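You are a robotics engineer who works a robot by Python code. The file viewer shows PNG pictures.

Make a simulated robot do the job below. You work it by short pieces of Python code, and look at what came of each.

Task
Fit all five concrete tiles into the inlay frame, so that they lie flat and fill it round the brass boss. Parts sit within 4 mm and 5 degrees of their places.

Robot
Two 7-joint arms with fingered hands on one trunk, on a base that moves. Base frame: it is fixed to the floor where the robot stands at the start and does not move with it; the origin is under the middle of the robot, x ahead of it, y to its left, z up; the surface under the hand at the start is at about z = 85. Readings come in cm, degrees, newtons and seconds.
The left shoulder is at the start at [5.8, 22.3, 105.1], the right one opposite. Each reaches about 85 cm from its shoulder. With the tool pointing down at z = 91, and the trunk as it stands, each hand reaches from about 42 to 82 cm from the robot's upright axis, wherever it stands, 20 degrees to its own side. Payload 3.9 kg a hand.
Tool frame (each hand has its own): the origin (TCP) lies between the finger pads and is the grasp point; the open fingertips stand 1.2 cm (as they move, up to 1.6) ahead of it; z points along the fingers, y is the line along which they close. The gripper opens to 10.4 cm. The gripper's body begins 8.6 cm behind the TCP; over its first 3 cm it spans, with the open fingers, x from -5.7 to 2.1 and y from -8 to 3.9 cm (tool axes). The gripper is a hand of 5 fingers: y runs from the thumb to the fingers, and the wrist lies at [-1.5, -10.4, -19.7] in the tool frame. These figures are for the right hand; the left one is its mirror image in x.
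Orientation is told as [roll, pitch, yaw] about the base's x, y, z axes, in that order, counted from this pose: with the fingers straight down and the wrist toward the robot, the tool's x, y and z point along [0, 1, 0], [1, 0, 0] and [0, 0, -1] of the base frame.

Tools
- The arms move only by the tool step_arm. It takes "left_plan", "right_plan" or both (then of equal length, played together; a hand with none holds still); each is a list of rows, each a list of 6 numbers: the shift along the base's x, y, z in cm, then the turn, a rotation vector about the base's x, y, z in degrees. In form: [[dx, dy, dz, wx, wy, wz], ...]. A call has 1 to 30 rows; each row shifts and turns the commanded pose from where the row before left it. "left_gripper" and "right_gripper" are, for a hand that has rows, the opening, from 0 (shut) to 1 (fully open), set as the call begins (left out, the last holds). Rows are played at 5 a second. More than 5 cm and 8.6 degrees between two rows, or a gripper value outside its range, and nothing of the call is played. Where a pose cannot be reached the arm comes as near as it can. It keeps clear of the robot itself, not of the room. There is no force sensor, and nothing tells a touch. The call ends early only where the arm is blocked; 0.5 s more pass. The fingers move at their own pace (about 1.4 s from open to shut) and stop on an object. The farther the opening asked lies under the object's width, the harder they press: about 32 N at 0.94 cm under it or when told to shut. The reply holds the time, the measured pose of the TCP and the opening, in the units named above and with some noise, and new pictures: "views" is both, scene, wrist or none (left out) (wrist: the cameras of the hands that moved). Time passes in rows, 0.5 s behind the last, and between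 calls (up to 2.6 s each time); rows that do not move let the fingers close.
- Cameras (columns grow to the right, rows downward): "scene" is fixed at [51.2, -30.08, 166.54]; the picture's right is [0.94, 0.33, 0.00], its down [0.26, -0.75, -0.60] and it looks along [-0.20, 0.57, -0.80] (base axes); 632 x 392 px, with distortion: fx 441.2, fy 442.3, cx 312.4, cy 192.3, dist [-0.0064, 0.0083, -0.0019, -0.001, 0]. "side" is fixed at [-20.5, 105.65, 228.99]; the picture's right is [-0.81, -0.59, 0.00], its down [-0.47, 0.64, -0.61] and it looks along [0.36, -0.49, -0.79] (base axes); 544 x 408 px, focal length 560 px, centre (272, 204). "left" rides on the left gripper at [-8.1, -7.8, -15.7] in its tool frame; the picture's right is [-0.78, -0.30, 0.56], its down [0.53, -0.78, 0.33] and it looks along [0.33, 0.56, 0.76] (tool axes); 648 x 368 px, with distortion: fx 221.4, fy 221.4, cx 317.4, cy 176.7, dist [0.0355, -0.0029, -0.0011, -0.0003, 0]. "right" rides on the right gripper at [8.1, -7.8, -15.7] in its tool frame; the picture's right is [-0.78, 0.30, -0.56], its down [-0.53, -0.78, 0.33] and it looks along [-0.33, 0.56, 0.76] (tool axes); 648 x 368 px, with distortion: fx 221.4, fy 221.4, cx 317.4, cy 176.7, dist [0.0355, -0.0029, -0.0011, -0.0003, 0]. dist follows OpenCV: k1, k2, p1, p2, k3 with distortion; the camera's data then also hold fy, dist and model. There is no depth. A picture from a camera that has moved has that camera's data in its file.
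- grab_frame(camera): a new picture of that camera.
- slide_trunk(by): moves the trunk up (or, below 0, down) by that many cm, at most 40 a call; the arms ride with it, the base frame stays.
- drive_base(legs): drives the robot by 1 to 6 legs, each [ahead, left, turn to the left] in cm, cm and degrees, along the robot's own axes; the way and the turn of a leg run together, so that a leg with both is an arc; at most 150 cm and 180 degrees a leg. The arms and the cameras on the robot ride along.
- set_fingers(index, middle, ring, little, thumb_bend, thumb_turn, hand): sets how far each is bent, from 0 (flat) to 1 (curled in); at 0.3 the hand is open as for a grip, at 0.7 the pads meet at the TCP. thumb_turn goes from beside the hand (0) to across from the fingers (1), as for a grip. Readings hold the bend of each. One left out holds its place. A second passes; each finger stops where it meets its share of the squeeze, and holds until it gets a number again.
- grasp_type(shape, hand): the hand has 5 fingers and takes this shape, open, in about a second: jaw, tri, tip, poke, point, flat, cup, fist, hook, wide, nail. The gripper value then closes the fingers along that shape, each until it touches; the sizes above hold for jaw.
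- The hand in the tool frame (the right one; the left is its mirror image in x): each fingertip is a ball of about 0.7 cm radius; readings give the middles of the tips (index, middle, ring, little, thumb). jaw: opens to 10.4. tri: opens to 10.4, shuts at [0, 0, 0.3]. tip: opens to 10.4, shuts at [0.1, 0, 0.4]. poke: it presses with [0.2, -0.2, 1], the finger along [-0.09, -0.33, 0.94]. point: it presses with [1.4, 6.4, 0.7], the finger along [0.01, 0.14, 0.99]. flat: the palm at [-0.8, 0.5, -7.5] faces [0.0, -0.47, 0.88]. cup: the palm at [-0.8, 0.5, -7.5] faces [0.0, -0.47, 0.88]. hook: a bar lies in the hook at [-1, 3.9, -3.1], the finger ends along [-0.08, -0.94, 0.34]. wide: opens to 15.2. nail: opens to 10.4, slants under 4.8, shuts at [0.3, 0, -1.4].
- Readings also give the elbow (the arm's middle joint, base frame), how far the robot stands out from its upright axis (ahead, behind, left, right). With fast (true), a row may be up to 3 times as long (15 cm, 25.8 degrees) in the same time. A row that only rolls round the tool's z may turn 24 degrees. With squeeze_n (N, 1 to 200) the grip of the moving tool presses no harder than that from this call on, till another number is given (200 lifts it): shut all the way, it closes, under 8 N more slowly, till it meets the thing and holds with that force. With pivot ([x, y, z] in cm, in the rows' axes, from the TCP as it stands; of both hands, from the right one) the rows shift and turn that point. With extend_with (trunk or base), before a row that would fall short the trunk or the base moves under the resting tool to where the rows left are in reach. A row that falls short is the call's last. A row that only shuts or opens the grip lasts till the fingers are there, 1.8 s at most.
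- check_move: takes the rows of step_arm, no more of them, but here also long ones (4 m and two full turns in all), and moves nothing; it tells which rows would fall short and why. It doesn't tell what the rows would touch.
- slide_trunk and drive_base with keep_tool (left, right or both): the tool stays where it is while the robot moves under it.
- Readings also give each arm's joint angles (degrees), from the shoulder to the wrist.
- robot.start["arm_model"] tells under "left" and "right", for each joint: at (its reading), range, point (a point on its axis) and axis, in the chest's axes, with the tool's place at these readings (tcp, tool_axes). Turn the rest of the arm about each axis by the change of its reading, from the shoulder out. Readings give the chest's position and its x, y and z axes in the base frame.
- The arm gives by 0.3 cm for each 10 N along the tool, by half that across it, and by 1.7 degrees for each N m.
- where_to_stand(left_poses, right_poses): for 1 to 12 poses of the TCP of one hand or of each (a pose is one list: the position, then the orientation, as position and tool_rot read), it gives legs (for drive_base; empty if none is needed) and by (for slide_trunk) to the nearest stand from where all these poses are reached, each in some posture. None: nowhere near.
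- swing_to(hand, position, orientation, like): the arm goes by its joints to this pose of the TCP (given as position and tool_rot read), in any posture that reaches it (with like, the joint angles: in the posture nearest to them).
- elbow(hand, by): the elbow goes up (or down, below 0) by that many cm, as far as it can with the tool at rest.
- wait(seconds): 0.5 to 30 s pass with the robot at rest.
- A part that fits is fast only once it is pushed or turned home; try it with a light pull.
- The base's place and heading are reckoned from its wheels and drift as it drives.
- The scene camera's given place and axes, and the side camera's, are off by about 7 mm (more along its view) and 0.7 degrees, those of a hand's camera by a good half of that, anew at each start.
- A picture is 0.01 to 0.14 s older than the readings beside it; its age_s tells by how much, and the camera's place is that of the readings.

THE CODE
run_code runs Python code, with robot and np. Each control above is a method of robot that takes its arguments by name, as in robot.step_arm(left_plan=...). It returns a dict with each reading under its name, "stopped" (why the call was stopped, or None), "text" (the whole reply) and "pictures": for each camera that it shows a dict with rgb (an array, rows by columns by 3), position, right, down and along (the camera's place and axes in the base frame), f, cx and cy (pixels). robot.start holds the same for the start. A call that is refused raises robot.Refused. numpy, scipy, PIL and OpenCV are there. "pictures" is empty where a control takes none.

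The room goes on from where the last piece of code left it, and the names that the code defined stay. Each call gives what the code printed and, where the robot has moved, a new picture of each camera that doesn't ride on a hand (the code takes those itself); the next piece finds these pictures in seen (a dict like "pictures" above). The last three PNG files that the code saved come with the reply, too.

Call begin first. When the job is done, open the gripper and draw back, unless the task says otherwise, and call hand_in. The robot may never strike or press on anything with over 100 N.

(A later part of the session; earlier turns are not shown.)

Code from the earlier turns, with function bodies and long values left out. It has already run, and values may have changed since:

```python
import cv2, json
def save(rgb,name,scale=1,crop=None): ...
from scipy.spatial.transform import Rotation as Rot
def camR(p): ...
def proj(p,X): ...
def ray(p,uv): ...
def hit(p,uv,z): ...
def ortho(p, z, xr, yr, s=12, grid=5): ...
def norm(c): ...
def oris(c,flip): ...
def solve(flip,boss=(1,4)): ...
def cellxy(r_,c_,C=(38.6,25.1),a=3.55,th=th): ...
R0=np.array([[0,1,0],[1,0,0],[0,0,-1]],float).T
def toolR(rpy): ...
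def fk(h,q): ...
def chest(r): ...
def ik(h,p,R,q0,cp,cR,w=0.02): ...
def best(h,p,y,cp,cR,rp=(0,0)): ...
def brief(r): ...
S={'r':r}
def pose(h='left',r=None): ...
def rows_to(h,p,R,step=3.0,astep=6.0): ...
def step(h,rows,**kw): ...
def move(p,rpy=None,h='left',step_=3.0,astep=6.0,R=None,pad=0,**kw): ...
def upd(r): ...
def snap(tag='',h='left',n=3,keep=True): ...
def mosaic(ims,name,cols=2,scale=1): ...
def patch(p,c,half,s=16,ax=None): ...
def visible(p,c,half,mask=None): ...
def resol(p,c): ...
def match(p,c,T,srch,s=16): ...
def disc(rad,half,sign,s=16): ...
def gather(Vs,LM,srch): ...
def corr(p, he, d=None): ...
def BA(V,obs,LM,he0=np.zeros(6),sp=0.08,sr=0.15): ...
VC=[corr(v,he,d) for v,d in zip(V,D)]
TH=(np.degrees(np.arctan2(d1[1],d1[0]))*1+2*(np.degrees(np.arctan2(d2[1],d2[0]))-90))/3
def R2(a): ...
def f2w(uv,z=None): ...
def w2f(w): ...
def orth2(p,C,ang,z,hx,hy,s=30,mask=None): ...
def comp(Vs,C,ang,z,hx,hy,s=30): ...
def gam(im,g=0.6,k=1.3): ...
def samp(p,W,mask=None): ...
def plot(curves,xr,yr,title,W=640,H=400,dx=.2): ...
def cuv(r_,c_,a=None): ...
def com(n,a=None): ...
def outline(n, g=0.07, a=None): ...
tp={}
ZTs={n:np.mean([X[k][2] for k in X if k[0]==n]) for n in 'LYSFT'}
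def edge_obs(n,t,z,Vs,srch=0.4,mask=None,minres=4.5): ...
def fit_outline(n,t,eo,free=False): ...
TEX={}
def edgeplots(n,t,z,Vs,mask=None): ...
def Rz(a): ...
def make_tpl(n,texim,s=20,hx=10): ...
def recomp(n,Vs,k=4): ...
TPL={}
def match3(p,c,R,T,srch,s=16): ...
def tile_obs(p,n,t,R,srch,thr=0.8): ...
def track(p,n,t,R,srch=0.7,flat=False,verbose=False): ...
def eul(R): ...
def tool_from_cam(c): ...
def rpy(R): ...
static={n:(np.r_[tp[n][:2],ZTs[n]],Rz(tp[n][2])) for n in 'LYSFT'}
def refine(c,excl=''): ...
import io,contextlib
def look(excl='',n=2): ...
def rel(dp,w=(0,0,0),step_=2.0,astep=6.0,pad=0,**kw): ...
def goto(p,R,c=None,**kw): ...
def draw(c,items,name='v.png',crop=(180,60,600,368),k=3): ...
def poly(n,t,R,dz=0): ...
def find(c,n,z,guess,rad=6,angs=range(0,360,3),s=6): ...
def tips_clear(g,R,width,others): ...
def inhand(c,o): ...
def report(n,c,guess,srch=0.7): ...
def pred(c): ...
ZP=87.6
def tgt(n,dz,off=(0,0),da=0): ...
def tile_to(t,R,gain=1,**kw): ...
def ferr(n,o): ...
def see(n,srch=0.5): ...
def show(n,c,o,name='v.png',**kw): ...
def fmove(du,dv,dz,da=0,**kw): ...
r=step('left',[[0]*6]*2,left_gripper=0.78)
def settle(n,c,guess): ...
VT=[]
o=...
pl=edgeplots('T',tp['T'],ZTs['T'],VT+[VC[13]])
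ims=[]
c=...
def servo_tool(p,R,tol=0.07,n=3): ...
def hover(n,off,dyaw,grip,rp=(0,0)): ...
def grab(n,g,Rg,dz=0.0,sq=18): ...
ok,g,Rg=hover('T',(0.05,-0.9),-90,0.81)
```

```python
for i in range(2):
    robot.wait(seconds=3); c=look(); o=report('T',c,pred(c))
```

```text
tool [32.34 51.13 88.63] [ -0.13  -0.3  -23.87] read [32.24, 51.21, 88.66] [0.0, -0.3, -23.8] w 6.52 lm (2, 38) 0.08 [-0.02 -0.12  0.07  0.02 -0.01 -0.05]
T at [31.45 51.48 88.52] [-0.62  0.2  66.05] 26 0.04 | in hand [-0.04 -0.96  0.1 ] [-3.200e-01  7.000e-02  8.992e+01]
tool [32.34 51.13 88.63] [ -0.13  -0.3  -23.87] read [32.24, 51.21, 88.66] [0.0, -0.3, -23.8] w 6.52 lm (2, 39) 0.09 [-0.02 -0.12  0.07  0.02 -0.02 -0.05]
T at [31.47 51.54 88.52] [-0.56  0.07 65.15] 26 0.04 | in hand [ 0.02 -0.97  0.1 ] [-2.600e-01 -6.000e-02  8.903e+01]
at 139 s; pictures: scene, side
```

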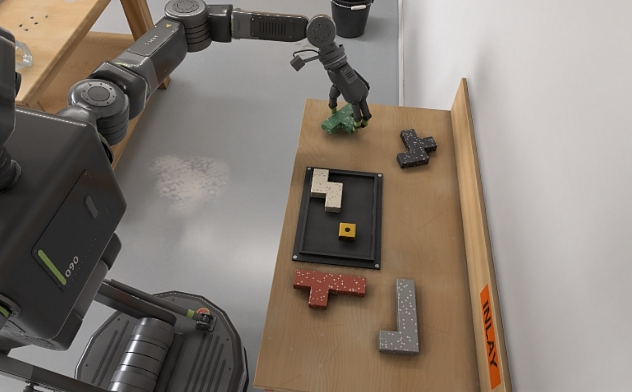

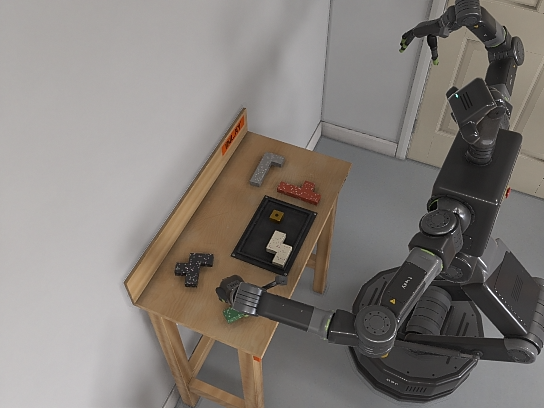

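```python
tile_to(np.array([37,45,89.5]),Rz(TH),step_=1.5,astep=4); c=look(); o=report('T',c,pred(c))
rel([0,0,1.5]); c=look(); o=report('T',c,pred(c))
tile_to(*tgt('T',3.2),step_=1.5); c,o=see('T')
print(S['r']['left_joint angles'])
show('T',c,o)
```

```text
tool [37.37 43.89 89.6 ] [ 7.000e-02  3.100e-01 -7.694e+01] read [37.32, 43.91, 89.57] [0.1, 0.4, -77.1] w 6.5 lm (3, 69) 0.08 [-0.01  0.04 -0.07 -0.05 -0.05  0.04]
T at [37.14 44.81 89.47] [-0.17 -0.08 12.74] 29 0.07 | in hand [-0.01 -0.94  0.14] [-4.800e-01 -1.000e-02  8.968e+01]
tool [37.3  43.93 90.97] [ 5.000e-02  3.200e-01 -7.693e+01] read [37.25, 43.78, 90.83] [0.1, 0.4, -77.1] w 6.5 lm (3, 77) 0.09 [-0.01  0.06 -0.02 -0.05 -0.03  0.08]
T at [37.07 44.85 90.85] [-0.09 -0.   12.74] 28 0.06 | in hand [-0.02 -0.95  0.12] [-4.100e-01  5.000e-02  8.967e+01]
tool [39.33 32.06 90.94] [  0.11   0.22 -77.4 ] read [39.19, 32.16, 91.02] [0.0, 0.3, -77.4] w 6.51 lm (4, 41) 0.11 [-0.15  0.    0.04  0.03  0.02  0.03]
T at [39.12 32.98 90.79] [-0.28 -0.1  13.03] 28 0.05 | in hand [-0.01 -0.94  0.15] [-5.100e-01  1.000e-02  9.043e+01]
   frame err [ 0.08 -0.02] dz 3.19 ang [-0.28 -0.1   0.79] bottom corner err u [0.05 0.14] v [-0.1   0.04] z [3.17 3.22]
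[84.5, 59.4, -73.1, 74.6, 117.3, -83.5, -71.5]
at 147 s; pictures: scene, side, v.png
```

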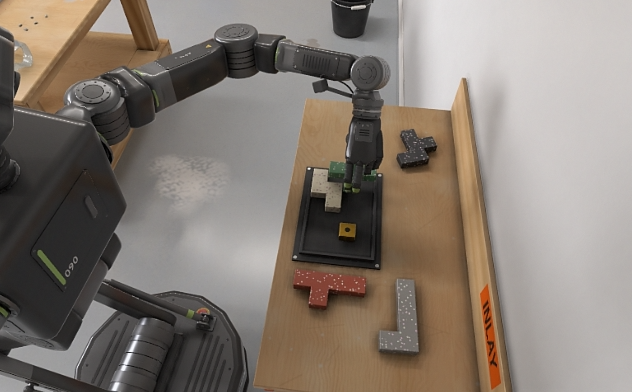

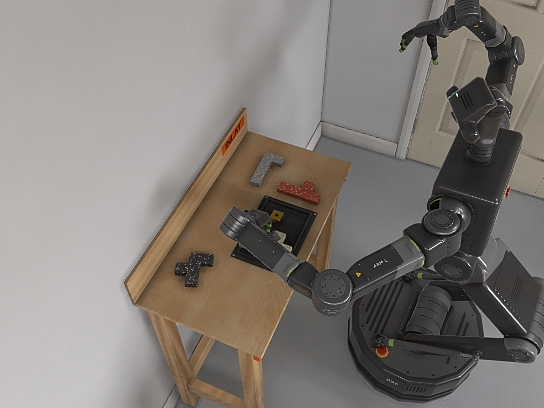

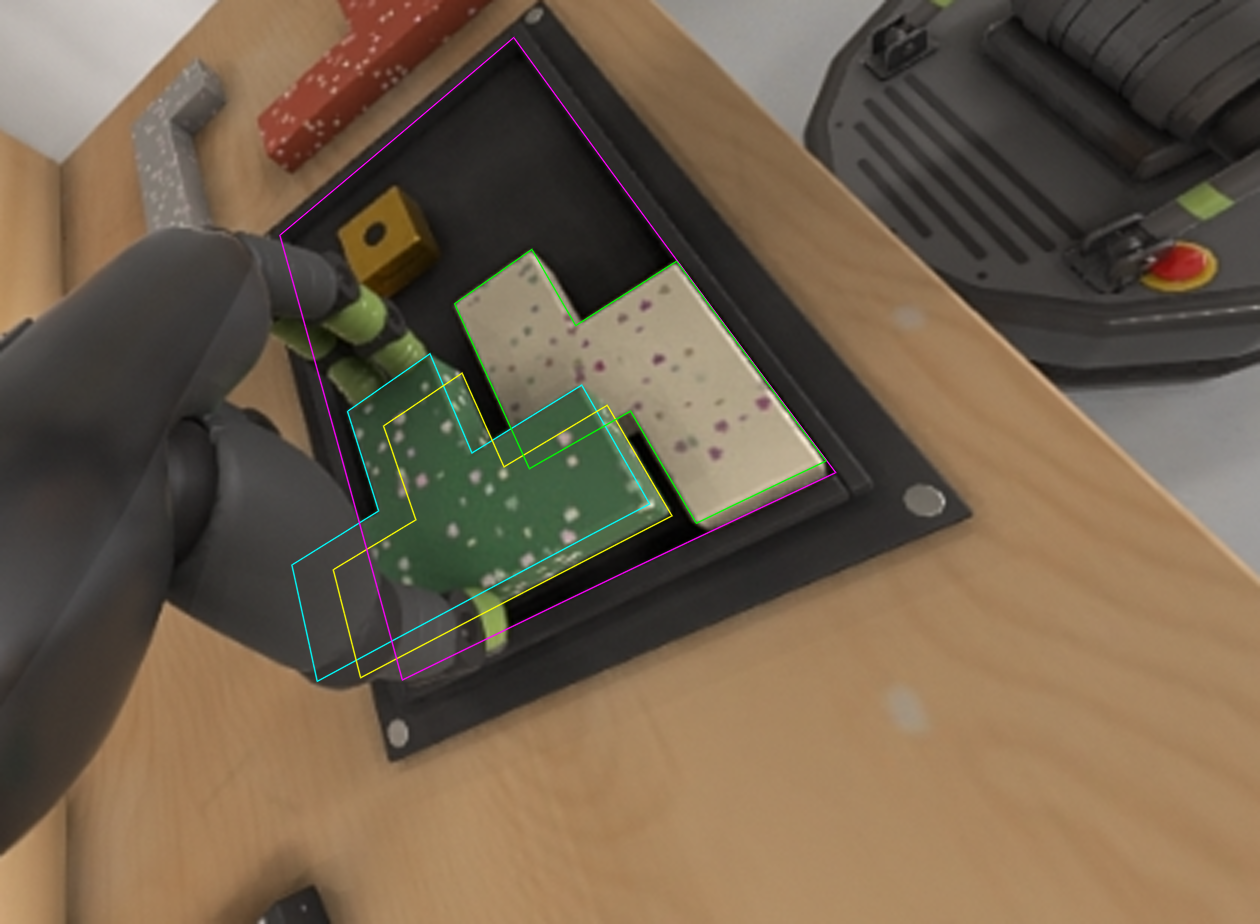

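```python
def errs(n,o,off,da=0):
    e=w2f(o[0])-com(n)-np.array(off); a=eul(Rz(-TH)@o[1])-[0,0,da]; return e,a,o[0][2]-ZP
def correct(n,off,dz,da=0,gl=0.8,ga=0.6):
    o=S['o']; e,a,z=errs(n,o,off,da); p=S['c']['T'][0]
    w=Rz(TH)@np.array([-a[0]*0.4*(abs(a[0])>0.5),-a[1]*0.4*(abs(a[1])>0.5),-a[2]*ga*(abs(a[2])>0.15)])
    d=np.r_[R2(TH)@(-e*gl*(np.abs(e)>0.025)),dz]+np.cross(np.radians(w),p-o[0])
    rel(d,w,step_=0.3); return see(n)
def lower(n,off,zgoal,tol=0.07,atol=0.45,st=0.5,maxit=10,da=0):
    for it in range(maxit):
        e,a,z=errs(n,S['o'],off,da); good=np.abs(e).max()<tol and abs(a[2])<atol
        if good and z<zgoal+0.07: return True
        ih0=S['ih']; dz=-min(st,max(z-zgoal,0)) if good else 0
        c,o=correct(n,off,dz,da)
        if o is None: return False
        dt=np.degrees(Rot.from_matrix(S['ih'][1]@ih0[1].T).as_rotvec())
        if np.abs(dt[:2]).max()>1.2 or abs(S['ih'][0][2]-ih0[0][2])>0.12 or (dz<-0.25 and (o[0][2]-ZP-z)>dz*0.4):
            print('CONTACT?',np.round(dt,2),np.round(S['ih'][0]-ih0[0],2),dz,o[0][2]-ZP-z); return False
    return False
ok=lower('T',(0.04,0.08),2.3,st=1.0); print(ok)
if ok: ok=lower('T',(0.02,0.06),1.15); print(ok)
show('T',S['c'],S['o'])
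```

```text
tool [39.27 32.14 90.98] [ 2.000e-02  2.300e-01 -7.791e+01] read [39.21, 32.11, 90.94] [0.0, 0.3, -77.9] w 6.5 lm (3, 41) 0.13 [-0.   -0.05  0.05  0.07 -0.   -0.06]
T at [39.09 33.07 90.85] [-0.16  0.03 11.42] 28 0.05 | in hand [ 0.02 -0.95  0.13] [-4.000e-01  5.000e-02  8.933e+01]
   frame err [0.07 0.07] dz 3.25 ang [-0.16  0.03 -0.82] bottom corner err u [0.01 0.11] v [-0.01  0.14] z [3.24 3.27]
tool [39.25 32.12 90.99] [ -0.1    0.18 -77.43] read [39.19, 32.07, 90.98] [-0.1, 0.3, -77.4] w 6.5 lm (4, 39) 0.11 [-0.01  0.07 -0.03 -0.01  0.02  0.01]
T at [39.04 33.04 90.86] [-0.23  0.17 12.14] 28 0.06 | in hand [-0.   -0.95  0.13] [-4.100e-01  7.000e-02  8.957e+01]
   frame err [0.02 0.05] dz 3.26 ang [-0.23  0.17 -0.1 ] bottom corner err u [0.01 0.02] v [0.04 0.05] z [3.24 3.29]
tool [39.21 32.17 90.03] [ -0.12   0.2  -77.42] read [39.17, 32.19, 90.0] [-0.1, 0.2, -77.4] w 6.5 lm (3, 39) 0.14 [-0.01  0.09  0.02  0.03 -0.03  0.04]
T at [39.  33.1 89.9] [-0.21  0.19 12.17] 28 0.06 | in hand [-0.   -0.94  0.13] [-4.100e-01  7.000e-02  8.959e+01]
   frame err [-0.01  0.12] dz 2.30 ang [-0.21  0.19 -0.07] bottom corner err u [-0.02 -0.01] v [0.11 0.12] z [2.27 2.32]
True
tool [39.26 32.09 89.53] [-3.00e-02  1.80e-01 -7.74e+01] read [39.14, 32.02, 89.6] [-0.1, 0.3, -77.4] w 6.51 lm (3, 38) 0.11 [ 0.02  0.01  0.02  0.04  0.01 -0.04]
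T at [39.   33.   89.39] [-0.36  0.28 13.61] 28 0.06 | in hand [-0.06 -0.95  0.15] [-0.54  0.25 91.01]
   frame err [-0.03  0.02] dz 1.79 ang [-0.36  0.28  1.37] bottom corner err u [-0.11  0.06] v [-0.12  0.14] z [1.74 1.82]
tool [39.33 32.1  89.58] [ -0.16   0.17 -77.94] read [39.26, 31.87, 89.65] [-0.1, 0.2, -77.9] w 6.51 lm (4, 36) 0.12 [ 0.1   0.06 -0.05  0.08 -0.01 -0.04]
T at [39.11 33.03 89.44] [-0.34  0.35 12.65] 28 0.05 | in hand [-0.02 -0.95  0.15] [-0.51  0.2  90.59]
   frame err [0.08 0.03] dz 1.84 ang [-0.34  0.35  0.41] bottom corner err u [0.05 0.1 ] v [-0.02  0.05] z [1.79 1.88]
tool [39.21 32.16 88.96] [ -0.2    0.57 -78.4 ] read [39.06, 32.07, 89.0] [-0.4, 0.7, -78.4] w 6.51 lm (3, 43) 0.12 [-0.06  0.09 -0.05  0.05 -0.05  0.02]
T at [39.05 33.12 88.85] [ 0.29  0.41 10.68] 28 0.05 | in hand [ 0.04 -0.97  0.12] [-0.28  0.2  89.07]
   frame err [0.05 0.13] dz 1.25 ang [ 0.29  0.41 -1.56] bottom corner err u [-0.09  0.11] v [-0.01  0.28] z [1.21 1.3 ]
tool [39.23 32.15 89.02] [ -0.1    0.56 -77.66] read [39.27, 32.23, 88.93] [-0.1, 0.6, -77.6] w 6.44 lm (4, 44) 0.12 [-0.01  0.01  0.1   0.01 -0.02 -0.02]
T at [39.01 33.09 88.9 ] [ 0.19  0.44 12.78] 28 0.06 | in hand [-0.02 -0.96  0.13] [-0.37  0.35 90.44]
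   frame err [-0.01  0.11] dz 1.30 ang [0.19 0.44 0.54] bottom corner err u [-0.05  0.02] v [0.07 0.17] z [1.25 1.35]
tool [39.23 32.15 89.02] [ -0.1    0.56 -77.67] read [39.28, 32.23, 88.92] [-0.1, 0.6, -77.7] w 6.44 lm (4, 43) 0.13 [-0.01  0.01  0.1   0.02 -0.01 -0.02]
T at [39.01 33.09 88.89] [ 0.17  0.45 12.83] 28 0.05 | in hand [-0.02 -0.96  0.14] [-0.39  0.36 90.5 ]
   frame err [-0.    0.11] dz 1.29 ang [0.17 0.45 0.59] bottom corner err u [-0.04  0.03] v [0.06 0.17] z [1.25 1.34]
tool [39.24 32.03 89.05] [ -0.09   0.5  -78.17] read [39.2, 31.92, 89.08] [-0.1, 0.6, -78.2] w 6.44 lm (4, 40) 0.11 [-0.04  0.08 -0.01  0.01 -0.    0.01]
T at [39.05 32.98 88.93] [ 0.19  0.41 11.2 ] 28 0.05 | in hand [ 0.01 -0.96  0.12] [-0.3   0.32 89.37]
   frame err [ 0.02 -0.01] dz 1.33 ang [ 0.19  0.41 -1.04] bottom corner err u [-0.08  0.05] v [-0.1  0.1] z [1.29 1.38]
tool [39.28 32.14 89.07] [ -0.21   0.46 -77.64] read [39.31, 32.0, 89.11] [-0.2, 0.5, -77.7] w 6.43 lm (3, 44) 0.12 [-0.04  0.03 -0.01 -0.06 -0.07  0.01]
T at [39.08 33.09 88.96] [ 0.21  0.52 11.78] 28 0.05 | in hand [ 0.01 -0.97  0.12] [-0.25  0.31 89.43]
   frame err [0.06 0.1 ] dz 1.36 ang [ 0.21  0.52 -0.46] bottom corner err u [0.01 0.07] v [0.06 0.15] z [1.31 1.42]
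tool [39.22 32.07 89.03] [  0.35   0.46 -77.13] read [39.3, 31.98, 89.14] [0.2, 0.5, -77.3] w 6.43 lm (3, 41) 0.14 [-0.07  0.08 -0.    0.03 -0.04  0.01]
T at [39.   33.02 88.92] [ 0.21  0.03 12.46] 28 0.05 | in hand [-0.01 -0.97  0.12] [-0.26  0.37 89.59]
   frame err [-0.02  0.04] dz 1.32 ang [0.21 0.03 0.22] bottom corner err u [-0.03 -0.01] v [0.03 0.07] z [1.3  1.33]
tool [39.24 32.08 88.89] [  0.27   0.44 -77.62] read [39.14, 32.04, 88.9] [0.3, 0.6, -77.6] w 6.43 lm (4, 46) 0.13 [-0.05  0.07 -0.07  0.05 -0.03  0.01]
T at [39.03 33.02 88.78] [ 0.17  0.09 11.98] 28 0.05 | in hand [-0.01 -0.97  0.12] [-0.28  0.36 89.6 ]
   frame err [0.   0.04] dz 1.18 ang [ 0.17  0.09 -0.26] bottom corner err u [-0.02  0.01] v [0.03 0.07] z [1.16 1.19]
True
at 160 s; pictures: scene, side, v.png
```

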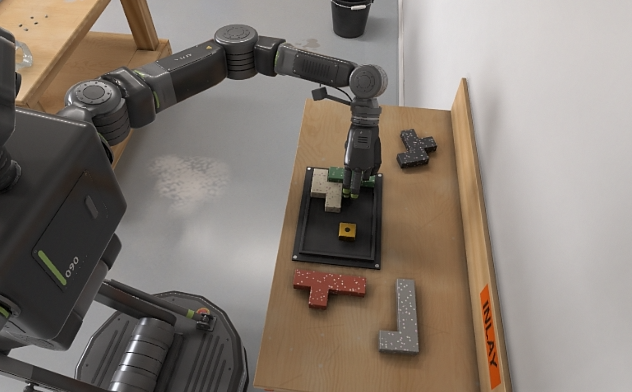

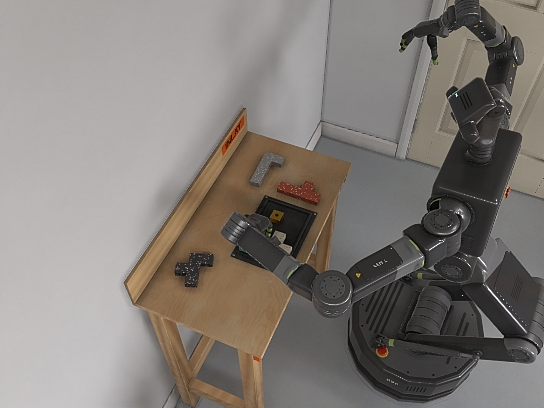

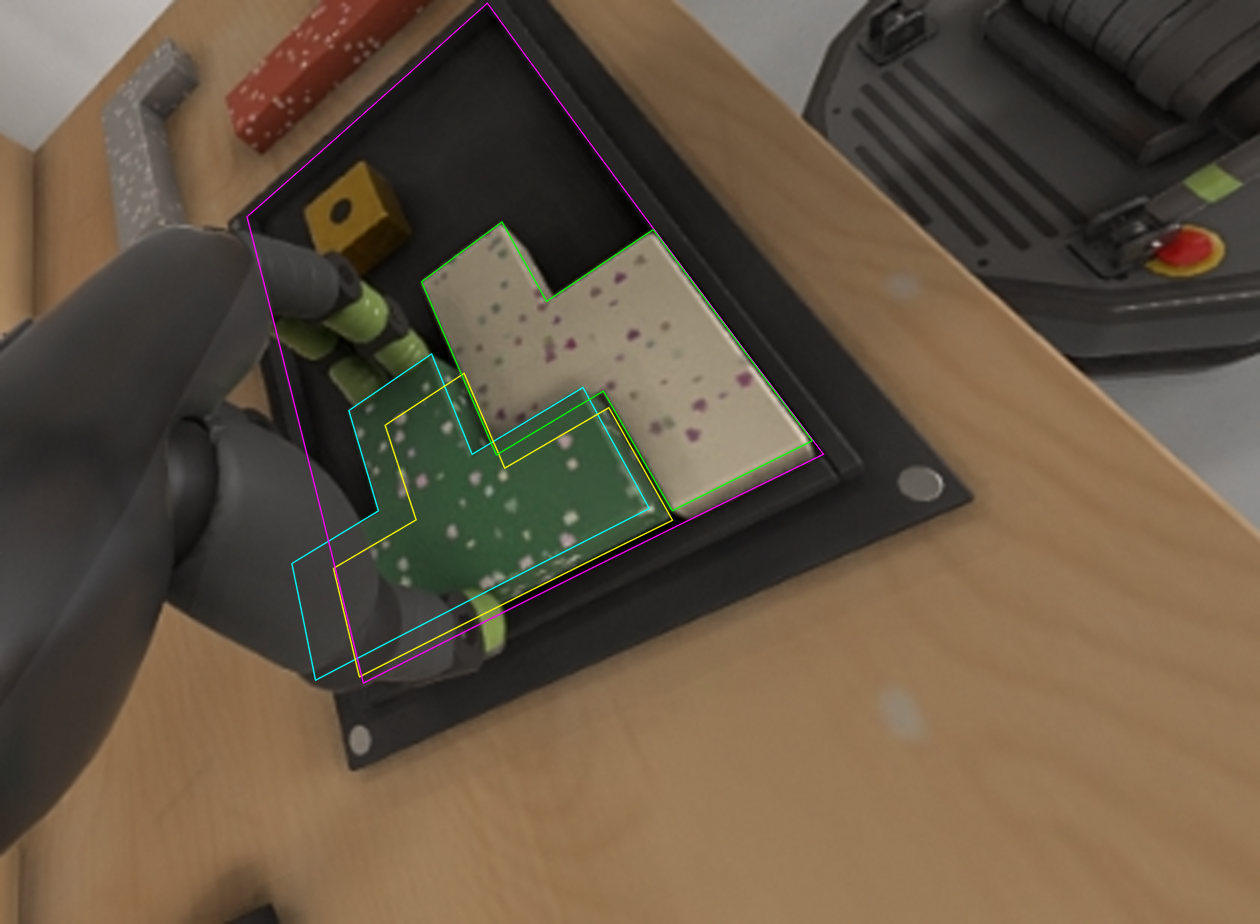

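```python
rel([0,0,-0.55],step_=0.2); c,o=see('T')
e,a,z=errs('T',o,(0,0))
if z<0.75 and np.abs(a[:2]).max()<1.2:
    rel([0,0,-(z-0.1)],step_=0.2); c,o=see('T')
show('T',S['c'],S['o'])
```

```text
tool [39.28 32.13 88.33] [  0.29   0.44 -77.64] read [39.21, 32.05, 88.32] [0.4, 0.6, -77.6] w 6.42 lm (3, 45) 0.13 [-0.01  0.07 -0.09  0.01 -0.02  0.  ]
T at [39.06 33.07 88.21] [ 0.07 -0.94 12.79] 28 0.06 | in hand [-0.02 -0.96  0.13] [-0.36 -0.65 90.44]
   frame err [0.04 0.08] dz 0.61 ang [ 0.07 -0.94  0.55] bottom corner err u [0.05 0.11] v [0.03 0.13] z [0.52 0.7 ]
tool [39.22 32.09 87.82] [  0.23   0.43 -77.63] read [39.13, 32.0, 87.88] [0.3, 0.6, -77.6] w 6.42 lm (3, 47) 0.16 [ 0.04  0.06  0.03  0.01 -0.02 -0.01]
T at [39.03 33.03 87.7 ] [ 1.100e-01 -1.000e-02  1.175e+01] 29 0.06 | in hand [ 0.02 -0.96  0.13] [-0.32  0.21 89.38]
   frame err [0.01 0.05] dz 0.10 ang [ 0.11 -0.01 -0.49] bottom corner err u [-0.03  0.03] v [0.01 0.1 ] z [0.09 0.11]
at 163 s; pictures: scene, side, v.png
```

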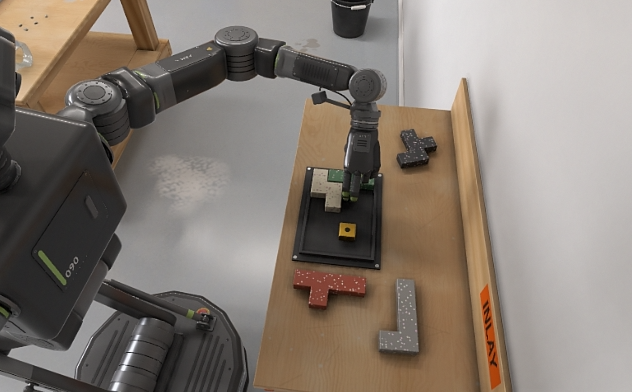

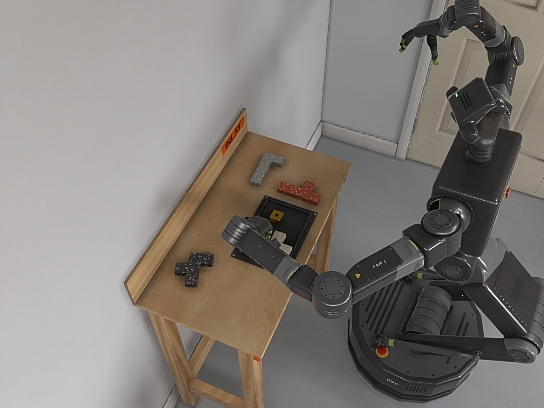

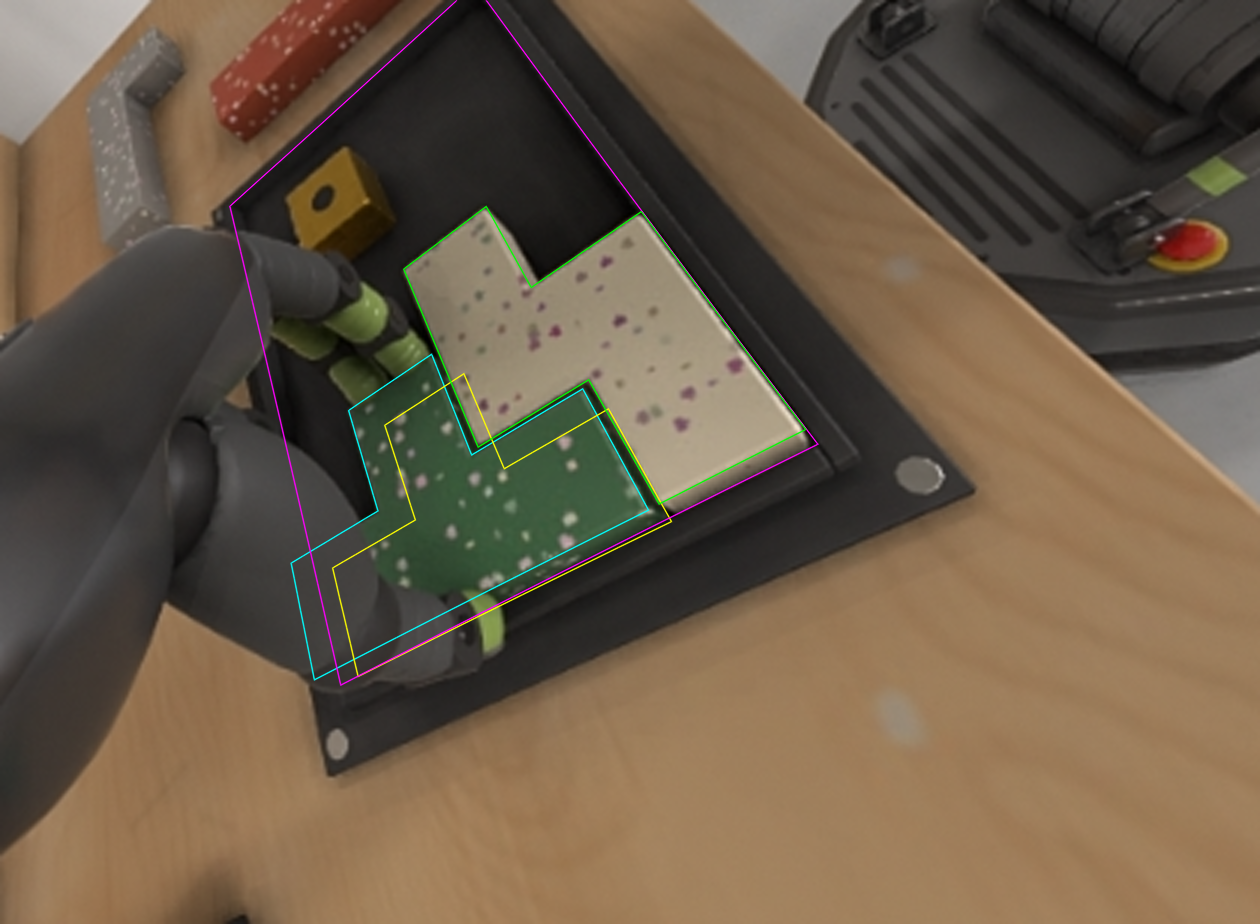

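```python
fmove(0,0.06,-0.05); c,o=see('T')
r=step('left',[[0]*6]*2,left_gripper=0.78); print(r['left_width'])
rel([0,0,4],step_=1); c=look(); o=report('T',c,o[:2]); ferr('T',o)
move([40,38,97],[0,0,-20]); c=look('S'); o=report('T',c,o[:2]); ferr('T',o); settle('T',c,o); settle('S',c,static['S'])
show('T',c,o,crop=(228,60,648,368))
t,R=static['Y']; print(t,eul(R))
cp,cR=chest(S['r'])
for rp in [(0,0),(10,0),(-10,0),(0,10),(0,-10)]:
    q,e,m,el=best('left',[41,7,87.1],101.3,cp,cR,rp); print(rp,np.round(q),round(e,2),round(m),np.round(el))
p0,Ra=pose()
print(robot.check_move(left_plan=[[*(np.array([44,15,98])-p0),0,0,60],[-3,-8,0,0,0,61],[0,0,-11,0,0,0]])['text'])
```

```text
tool [39.18 32.06 87.75] [  0.3    0.42 -77.64] read [39.12, 31.96, 87.83] [0.2, 0.6, -77.7] w 6.45 lm (3, 44) 0.16 [ 0.05  0.02 -0.11  0.1   0.02 -0.04]
T at [38.99 33.01 87.64] [ 0.15 -0.04 11.75] 28 0.05 | in hand [ 0.02 -0.97  0.12] [-0.27  0.25 89.39]
   frame err [-0.03  0.03] dz 0.04 ang [ 0.15 -0.04 -0.49] bottom corner err u [-0.07 -0.01] v [-0.01  0.08] z [0.03 0.05]
8.07
tool [39.16 32.07 91.73] [  0.23   0.5  -77.65] read [38.94, 32.05, 91.78] [0.3, 0.5, -77.6] w 8.07 lm (4, 55) 0.14 [-0.07  0.01 -0.04  0.03 -0.09 -0.07]
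T at [39.01 33.11 87.54] [-1.500e-01  1.000e-02  1.169e+01] 29 0.03 | in hand [ 0.06 -1.01  4.2 ] [-0.65  0.23 89.33]
   frame err [0.   0.13] dz -0.06 ang [-0.15  0.01 -0.55] bottom corner err u [-0.04  0.03] v [0.07 0.18] z [-0.07 -0.05]
tool [40.31 37.98 96.95] [ 4.000e-02  1.000e-02 -1.975e+01] read [40.19, 38.03, 97.09] [0.0, 0.1, -19.7] w 8.07 lm (4, 26) 0.1 [-0.07 -0.03  0.   -0.01  0.01 -0.04]
T at [39.02 33.12 87.53] [-0.29 -0.41 11.71] 35 0.03 | in hand [-5.02  0.43  9.42] [-0.33 -0.4  31.46]
   frame err [0.01 0.14] dz -0.07 ang [-0.29 -0.41 -0.53] bottom corner err u [-0.02  0.05] v [0.08 0.18] z [-0.13 -0.03]
   frame err [-0.01  0.14] dz 0.00 ang [ 0.   0.  -0.5] bottom corner err u [-0.05  0.01] v [0.1  0.19] z [0. 0.]
   frame err [-0.1   0.05] dz 0.00 ang [0.   0.   0.12] bottom corner err u [-0.11 -0.09] v [0.04 0.05] z [0. 0.]
[41.62135816  6.77039605 87.14709207] [  0.           0.         101.31596294]
(0, 0) [ 114.    3. -125.   80.  104.  -97.  161.] 0.0 11 [ 25.  18. 120.]
(10, 0) [ 112.    1. -125.   71.  110. -102.  149.] 0.0 13 [ 26.  17. 119.]
(-10, 0) [ 100.   11. -103.   88.   80. -113.  172.] 0.02 0 [ 26.  23. 113.]
(0, 10) [ 114.   11. -120.   86.  103.  -91.  161.] 0.0 11 [ 24.  23. 120.]
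(0, -10) [ 113.   -5. -128.   74.  105. -103.  160.] 0.0 12 [ 26.  14. 119.]
every row is in reach
left fingertips at the last pose, as now bent (base frame): [[41.1, 11.9, 86.4], [39.3, 11.6, 86.4], [38.8, 5.9, 92.3], [37.7, 5.5, 93.0], [42.0, 2.3, 86.5]]
at 171 s; pictures: scene, side, v.png
```

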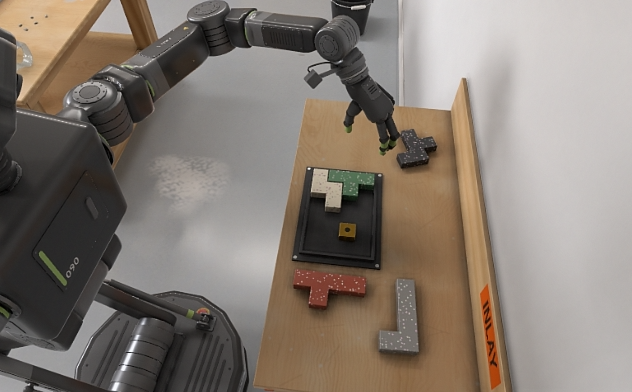

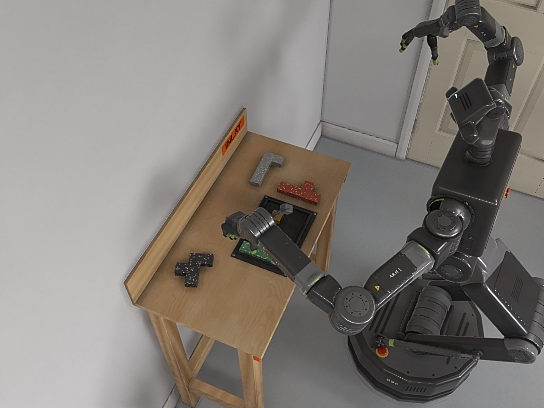

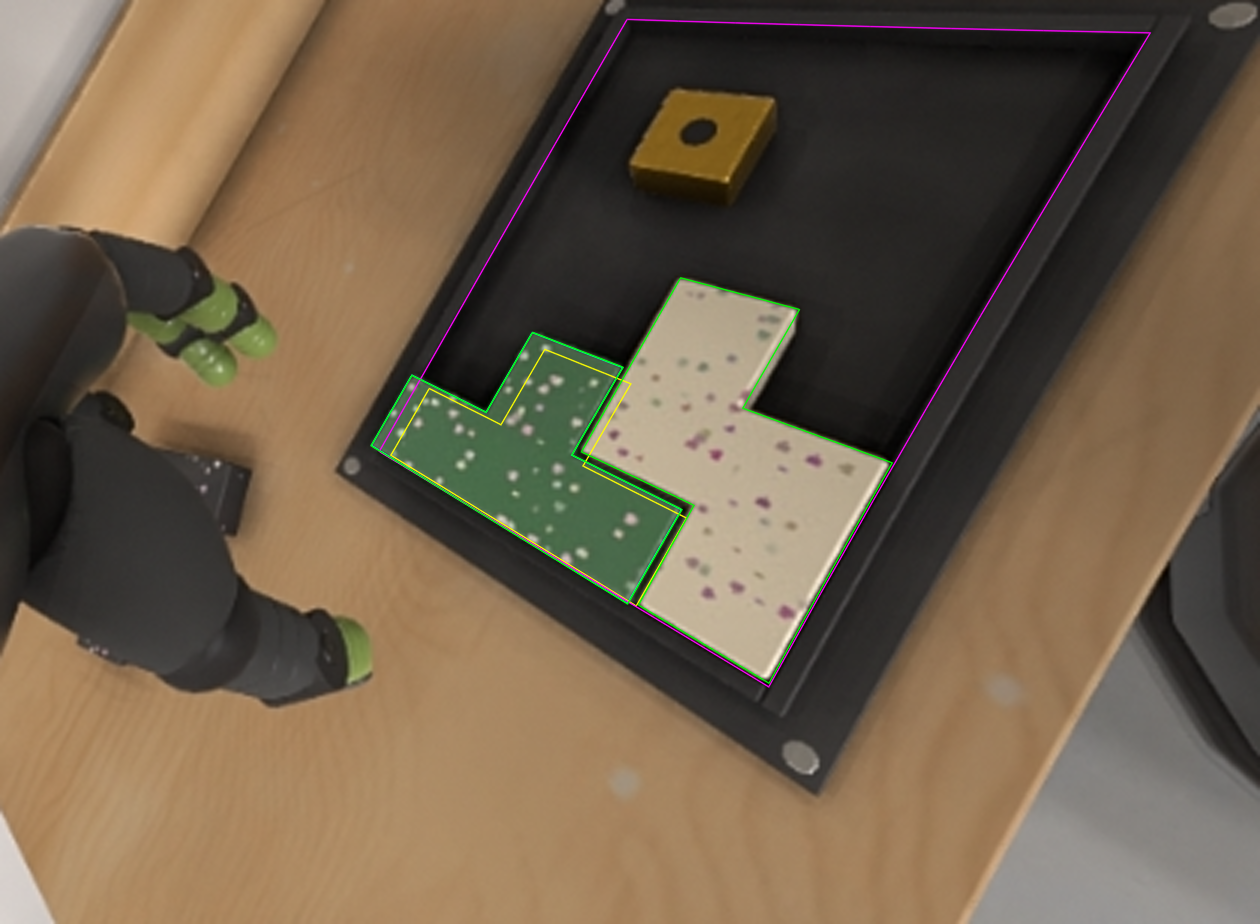

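```python
ZP=87.56
for n in 'ST': settle(n,c,static[n])
step('left',[[0]*6],left_gripper=0.48)
move([46,18,99],[0,0,40]); brief(S['r']); r=move([43,7,97],[0,0,101.3]); brief(r)
c=look(); o=track(c,'Y',*static['Y']); print(np.round(o[0]-static['Y'][0],2),np.round(eul(o[1]),2),o[2:]); VY=[c]
ok,g,Rg=hover('Y',(0.72,-1.64),0,0.48); c=S['c']; VY.append(c)
ims=[]
for c_ in VY:
    im=orth2(c_,tp['Y'][:2],tp['Y'][2],ZTs['Y'],6,8.5,36)[0]; pts=(np.array([6,8.5])-outline('Y'))[:,::-1]*36
    for a in pts: cv2.drawMarker(im,tuple(int(round(x)) for x in a),(0,255,255),cv2.MARKER_CROSS,30,1)
    ims.append(im)
mosaic(ims,'m.png'); draw(c,[(poly('Y',*static['Y']),(0,255,255))])
```

```text
frame err [-0.09  0.04] dz 0.00 ang [0.   0.   0.13] bottom corner err u [-0.1  -0.08] v [0.03 0.05] z [0. 0.]
   frame err [0.   0.14] dz 0.00 ang [ 0.   0.  -0.5] bottom corner err u [-0.04  0.02] v [0.1  0.19] z [0. 0.]
stopped None t 174.7 L [46.1, 18.1, 98.78] [-0.1, 0.0, 40.1] w 4.94 q [100.6, 37.2, -83.7, 100.0, 58.2, -100.1, 89.4] | R [30.06, -42.23, 115.27] [0.1, -0.2, -0.1] base [-6.57, -8.24, 7.7] chest [-6.73, -8.35, 111.47]
stopped None t 178.0 L [43.03, 6.88, 96.96] [0.1, -0.1, 101.2] w 4.99 q [119.8, 4.3, -115.7, 74.3, 104.1, -109.3, 153.2] | R [30.08, -42.26, 115.25] [0.1, -0.2, -0.1] base [-6.57, -8.24, 7.7] chest [-6.58, -8.5, 110.93]
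tool [43.01  6.93 96.95] [-7.0000e-02 -5.0000e-02  1.0121e+02] read [43.03, 6.88, 96.96] [0.1, -0.1, 101.2] w 4.99 lm (4, 86) 0.13 [-0.04 -0.03 -0.1  -0.02  0.13  0.09]
[ 0.01 -0.01 -0.03] [-1.3000e-01  6.0000e-02  1.0132e+02] (31, 0.03359000312609062)
tool [43.1   7.86 91.11] [-7.0000e-02 -5.0000e-02  1.0121e+02] read [43.14, 7.93, 91.09] [0.1, -0.1, 101.2] w 4.99 lm (3, 71) 0.16 [-0.03 -0.14  0.01 -0.08  0.16  0.02]
tool [43.09  7.75 89.43] [-4.0000e-02  3.8000e-01  1.0119e+02] read [43.06, 7.83, 89.35] [-0.1, 0.1, 101.2] w 4.99 lm (3, 66) 0.15 [-0.07 -0.01 -0.   -0.08  0.13  0.02]
hover ok True (array([ 0.01, -0.  , -0.01]), (19, 0.027437456094458138)) [112.4, 4.9, -119.0, 76.1, 99.8, -102.6, 156.7]
at 182 s; pictures: scene, side, m.png, v.png
```

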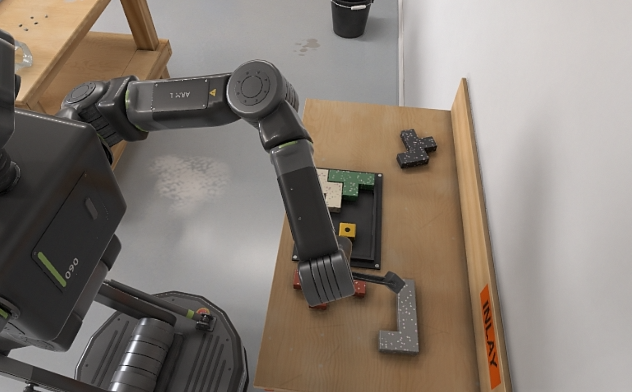

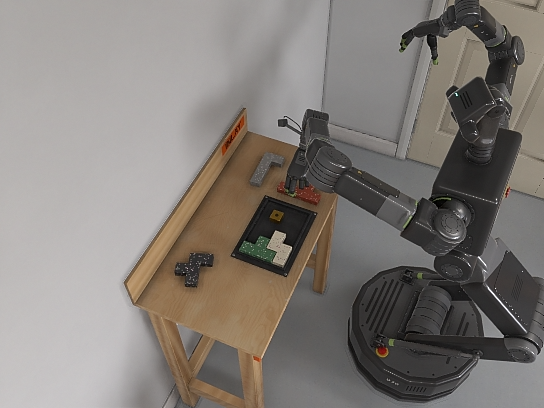

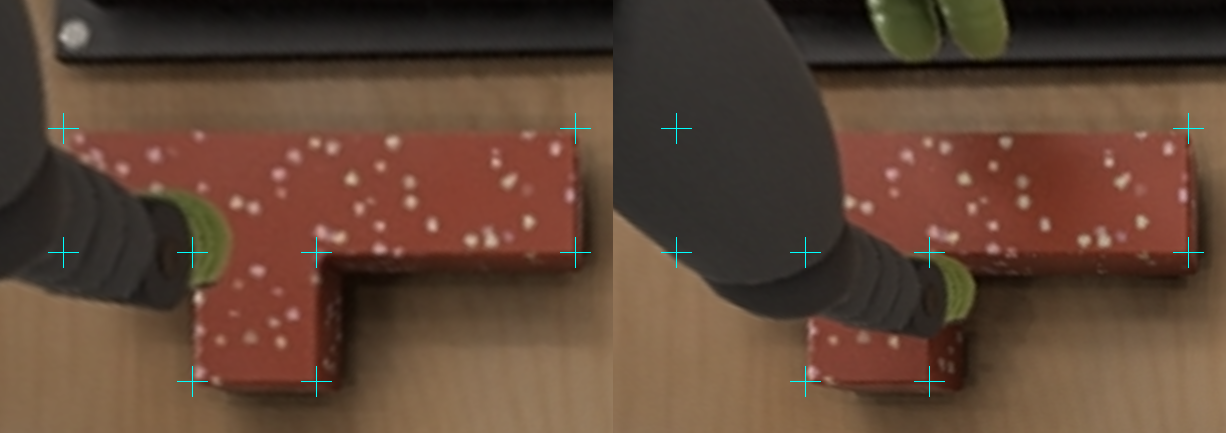

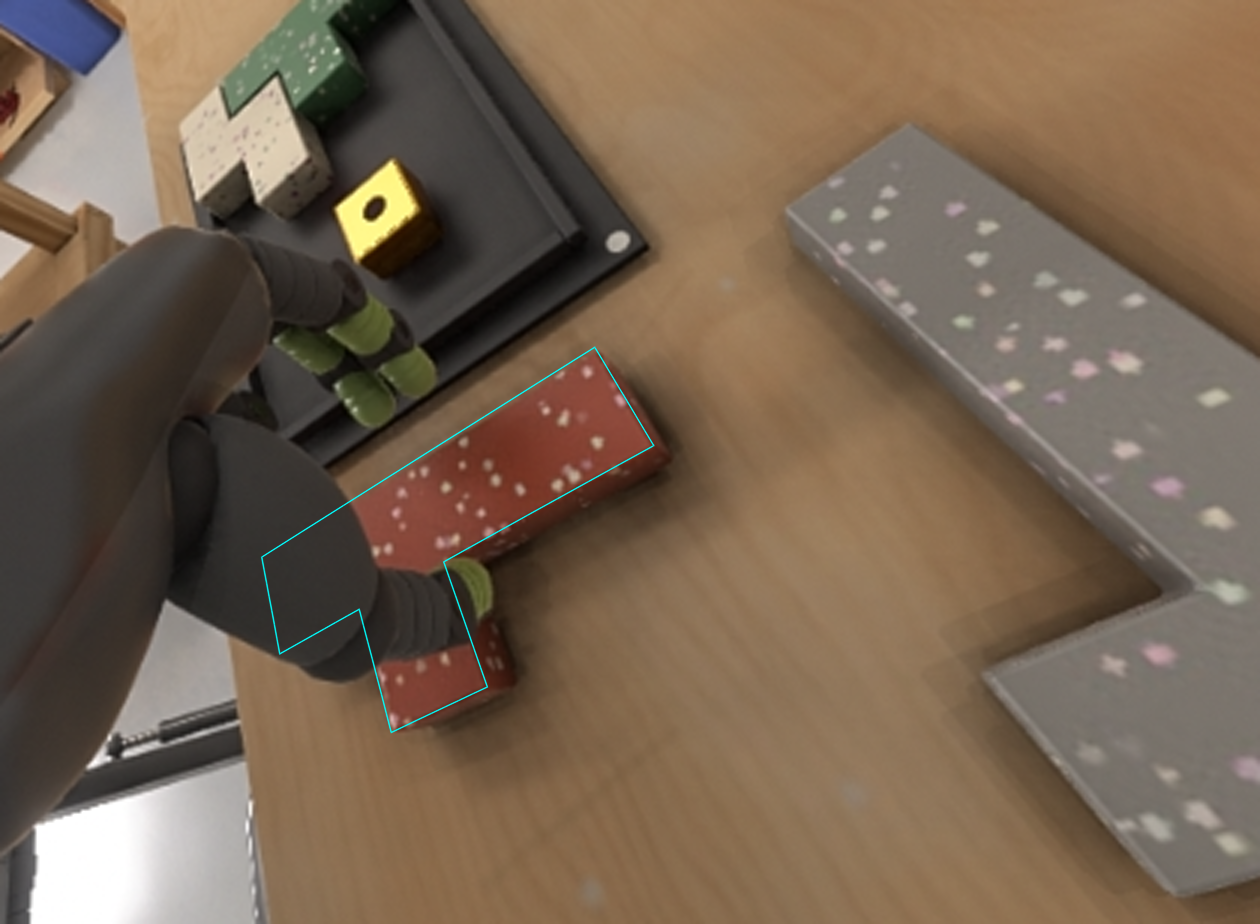

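```python
grab('Y',g,Rg,-0.15,sq=24)
def watch(n,k=5):
    for i in range(k):
        with contextlib.redirect_stdout(io.StringIO()): c=look(n=1); o=report(n,c,pred(c))
        print(S['r']['t'],np.round(S['ih'][0],2),np.round(eul(R0@S['ih'][1]),2),o[2],S['r']['left_width'])
if 'Y' not in static: watch('Y')
```

```text
tool [43.02  7.85 87.26] [ 7.0000e-02 -1.2000e-01  1.0119e+02] read [42.92, 7.77, 87.08] [0.1, -0.3, 101.2] w 4.99 lm (2, 54) 0.13 [-0.01  0.02 -0.07 -0.11  0.1   0.14]
tool [43.19  7.79 86.94] [ 1.0000e-01 -1.1000e-01  1.0122e+02] read [43.08, 7.87, 86.88] [0.1, -0.3, 101.2] w 4.99 lm (2, 55) 0.15 [-0.13 -0.05 -0.06 -0.08  0.04  0.05]
tool [43.15  7.77 86.93] [ 4.000e-02 -1.500e-01  1.012e+02] read [43.09, 7.86, 86.86] [0.1, -0.3, 101.2] w 4.99 lm (3, 57) 0.17 [-0.13 -0.04 -0.05 -0.03  0.07  0.01]
tool [43.03  7.8  87.02] [2.0000e-02 2.9000e-01 1.0169e+02] read [43.01, 7.8, 87.07] [0.0, 0.2, 101.7] w 4.99 lm (3, 56) 0.15 [-0.04 -0.01 -0.17 -0.05  0.14  0.03]
Y at [41.62  6.77 87.12] [1.0000e-02 5.0000e-02 1.0133e+02] 16 0.04 | in hand [ 1.58 -0.73 -0.1 ] [-0.01 -0.24 -0.36]
2.72 [[-0.96, 1.98, 0.37], [0.94, 2.05, 0.43], [2.56, -0.72, -6.33], [3.6, -0.69, -6.75], [0.08, -2.31, 0.35]]
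tool [43.05  7.78 86.96] [-2.0000e-02  2.4000e-01  1.0172e+02] read [43.02, 7.79, 87.04] [0.1, 0.1, 101.7] w 2.72 lm (3, 40) 0.12 [-0.01  0.01 -0.16 -0.02  0.12 -0.03]
Y at [41.63  6.74 87.1 ] [  0.2    0.26 101.44] 15 0.05 | in hand [ 1.59 -0.73 -0.13] [ 0.22  0.02 -0.28]
tool [43.04  7.78 88.42] [-5.0000e-02  1.7000e-01  1.0172e+02] read [42.97, 7.8, 88.4] [0.0, 0.1, 101.7] w 2.7 lm (3, 49) 0.12 [-0.08  0.02 -0.05 -0.05  0.13 -0.04]
Y at [41.6   6.75 88.46] [-1.8900e+00 -9.0000e-02  1.0145e+02] 15 0.04 | in hand [ 1.62 -0.71 -0.04] [-1.83 -0.26 -0.26]
[[-0.96, 1.98, 0.37], [0.94, 2.05, 0.43], [2.52, -0.52, -6.51], [3.65, -0.53, -7.11], [0.08, -2.31, 0.35]]
190.3 [ 1.61 -0.72 -0.04] [-1.9  -0.28 -0.26] 15 2.7
190.3 [ 1.62 -0.72 -0.04] [-1.89 -0.25 -0.27] 15 2.7
190.3 [ 1.61 -0.72 -0.04] [-1.89 -0.25 -0.25] 15 2.7
190.3 [ 1.61 -0.72 -0.04] [-1.93 -0.31 -0.27] 15 2.7
190.3 [ 1.62 -0.72 -0.04] [-1.86 -0.25 -0.26] 15 2.7
at 193 s; pictures: scene, side, v.png
```

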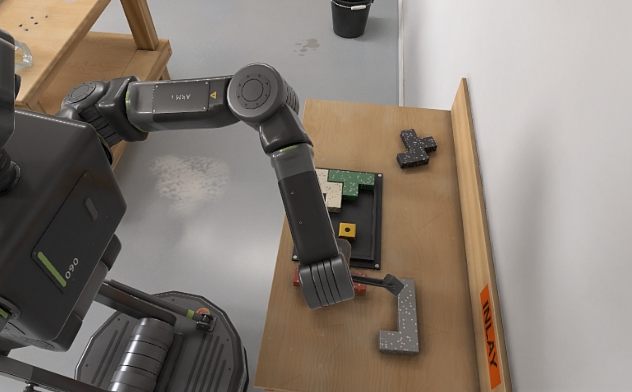

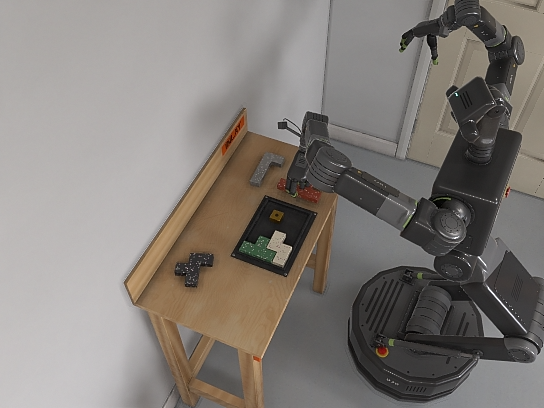

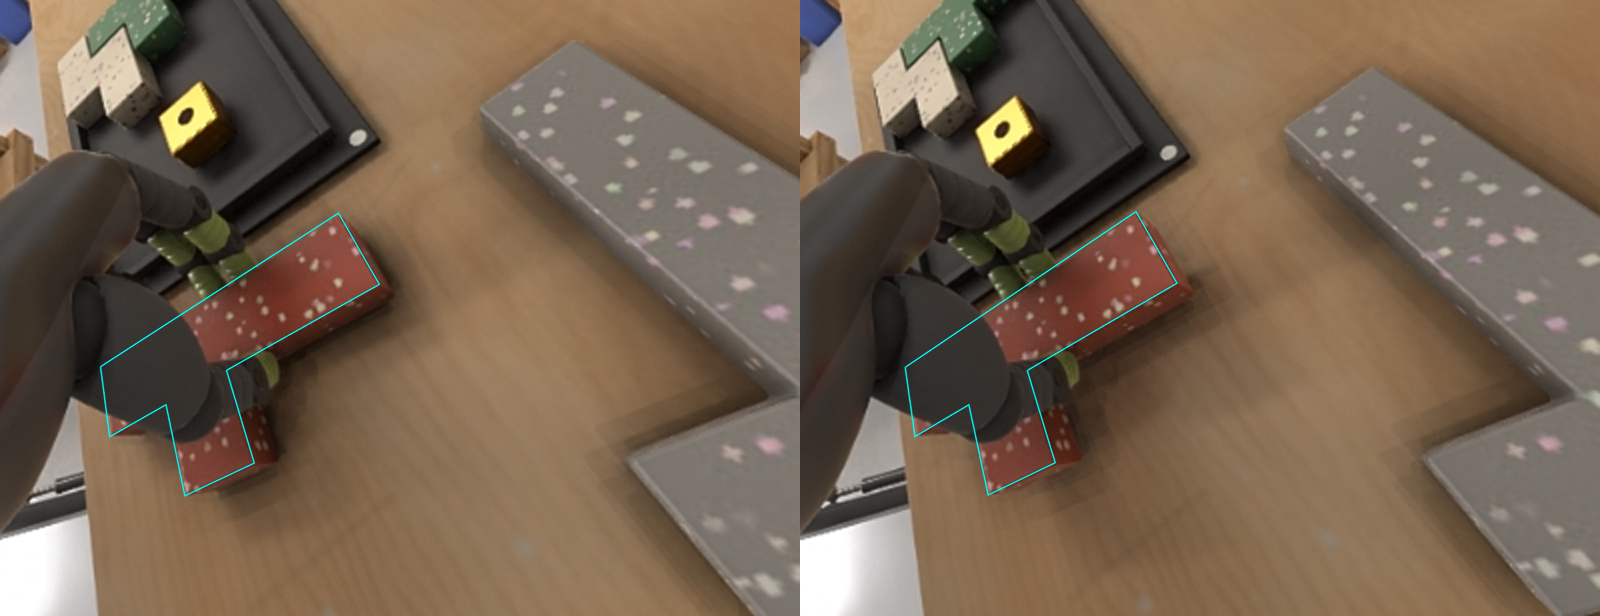

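```python
rel([0,0,2.6],step_=0.7); c=look(); o=report('Y',c,pred(c))
tile_to(np.array([44,16,91.2]),Rz(55),step_=1.2,astep=4); c=look(); o=report('Y',c,pred(c))
tile_to(*tgt('Y',3.3),step_=1.2,astep=4); c,o=see('Y')
print(S['r']['left_joint angles'])
show('Y',c,o)
```

```text
tool [43.02  7.75 90.99] [ -0.14   0.15 101.71] read [42.91, 7.83, 91.05] [0.0, 0.1, 101.7] w 2.7 lm (3, 55) 0.09 [-0.01  0.06  0.02 -0.1   0.11  0.03]
Y at [41.59  6.72 91.03] [-2.150e+00 -5.000e-02  1.014e+02] 15 0.05 | in hand [ 1.61 -0.72 -0.05] [-2.   -0.19 -0.31]
tool [45.69 15.71 91.13] [ 1.91 -0.07 55.27] read [45.7, 15.88, 91.06] [2.0, 0.0, 55.2] w 2.7 lm (0, 26) 0.05 [-0.03 -0.02  0.05  0.   -0.04 -0.01]
Y at [43.96 16.04 91.21] [-0.57 -0.94 54.91] 14 0.05 | in hand [ 1.61 -0.72 -0.02] [-2.47 -0.88 -0.33]
tool [44.48 24.8  90.81] [ 2.5   0.65 12.44] read [44.49, 24.86, 90.66] [2.6, 0.6, 12.3] w 2.63 lm (2, 50) 0.11 [-0.06  0.02 -0.02  0.01 -0.01 -0.04]
Y at [43.44 26.16 90.85] [-1.86  0.62 12.03] 16 0.05 | in hand [ 1.55 -0.73  0.04] [-4.36 -0.05 -0.41]
   frame err [-0.01  0.12] dz 3.29 ang [-1.86  0.62 -0.21] bottom corner err u [-0.06 -0.01] v [0.04 0.07] z [3.05 3.55]
[119.9, 50.8, -122.0, 106.1, 65.3, -58.0, 68.3]
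at 202 s; pictures: scene, side, v.png
```

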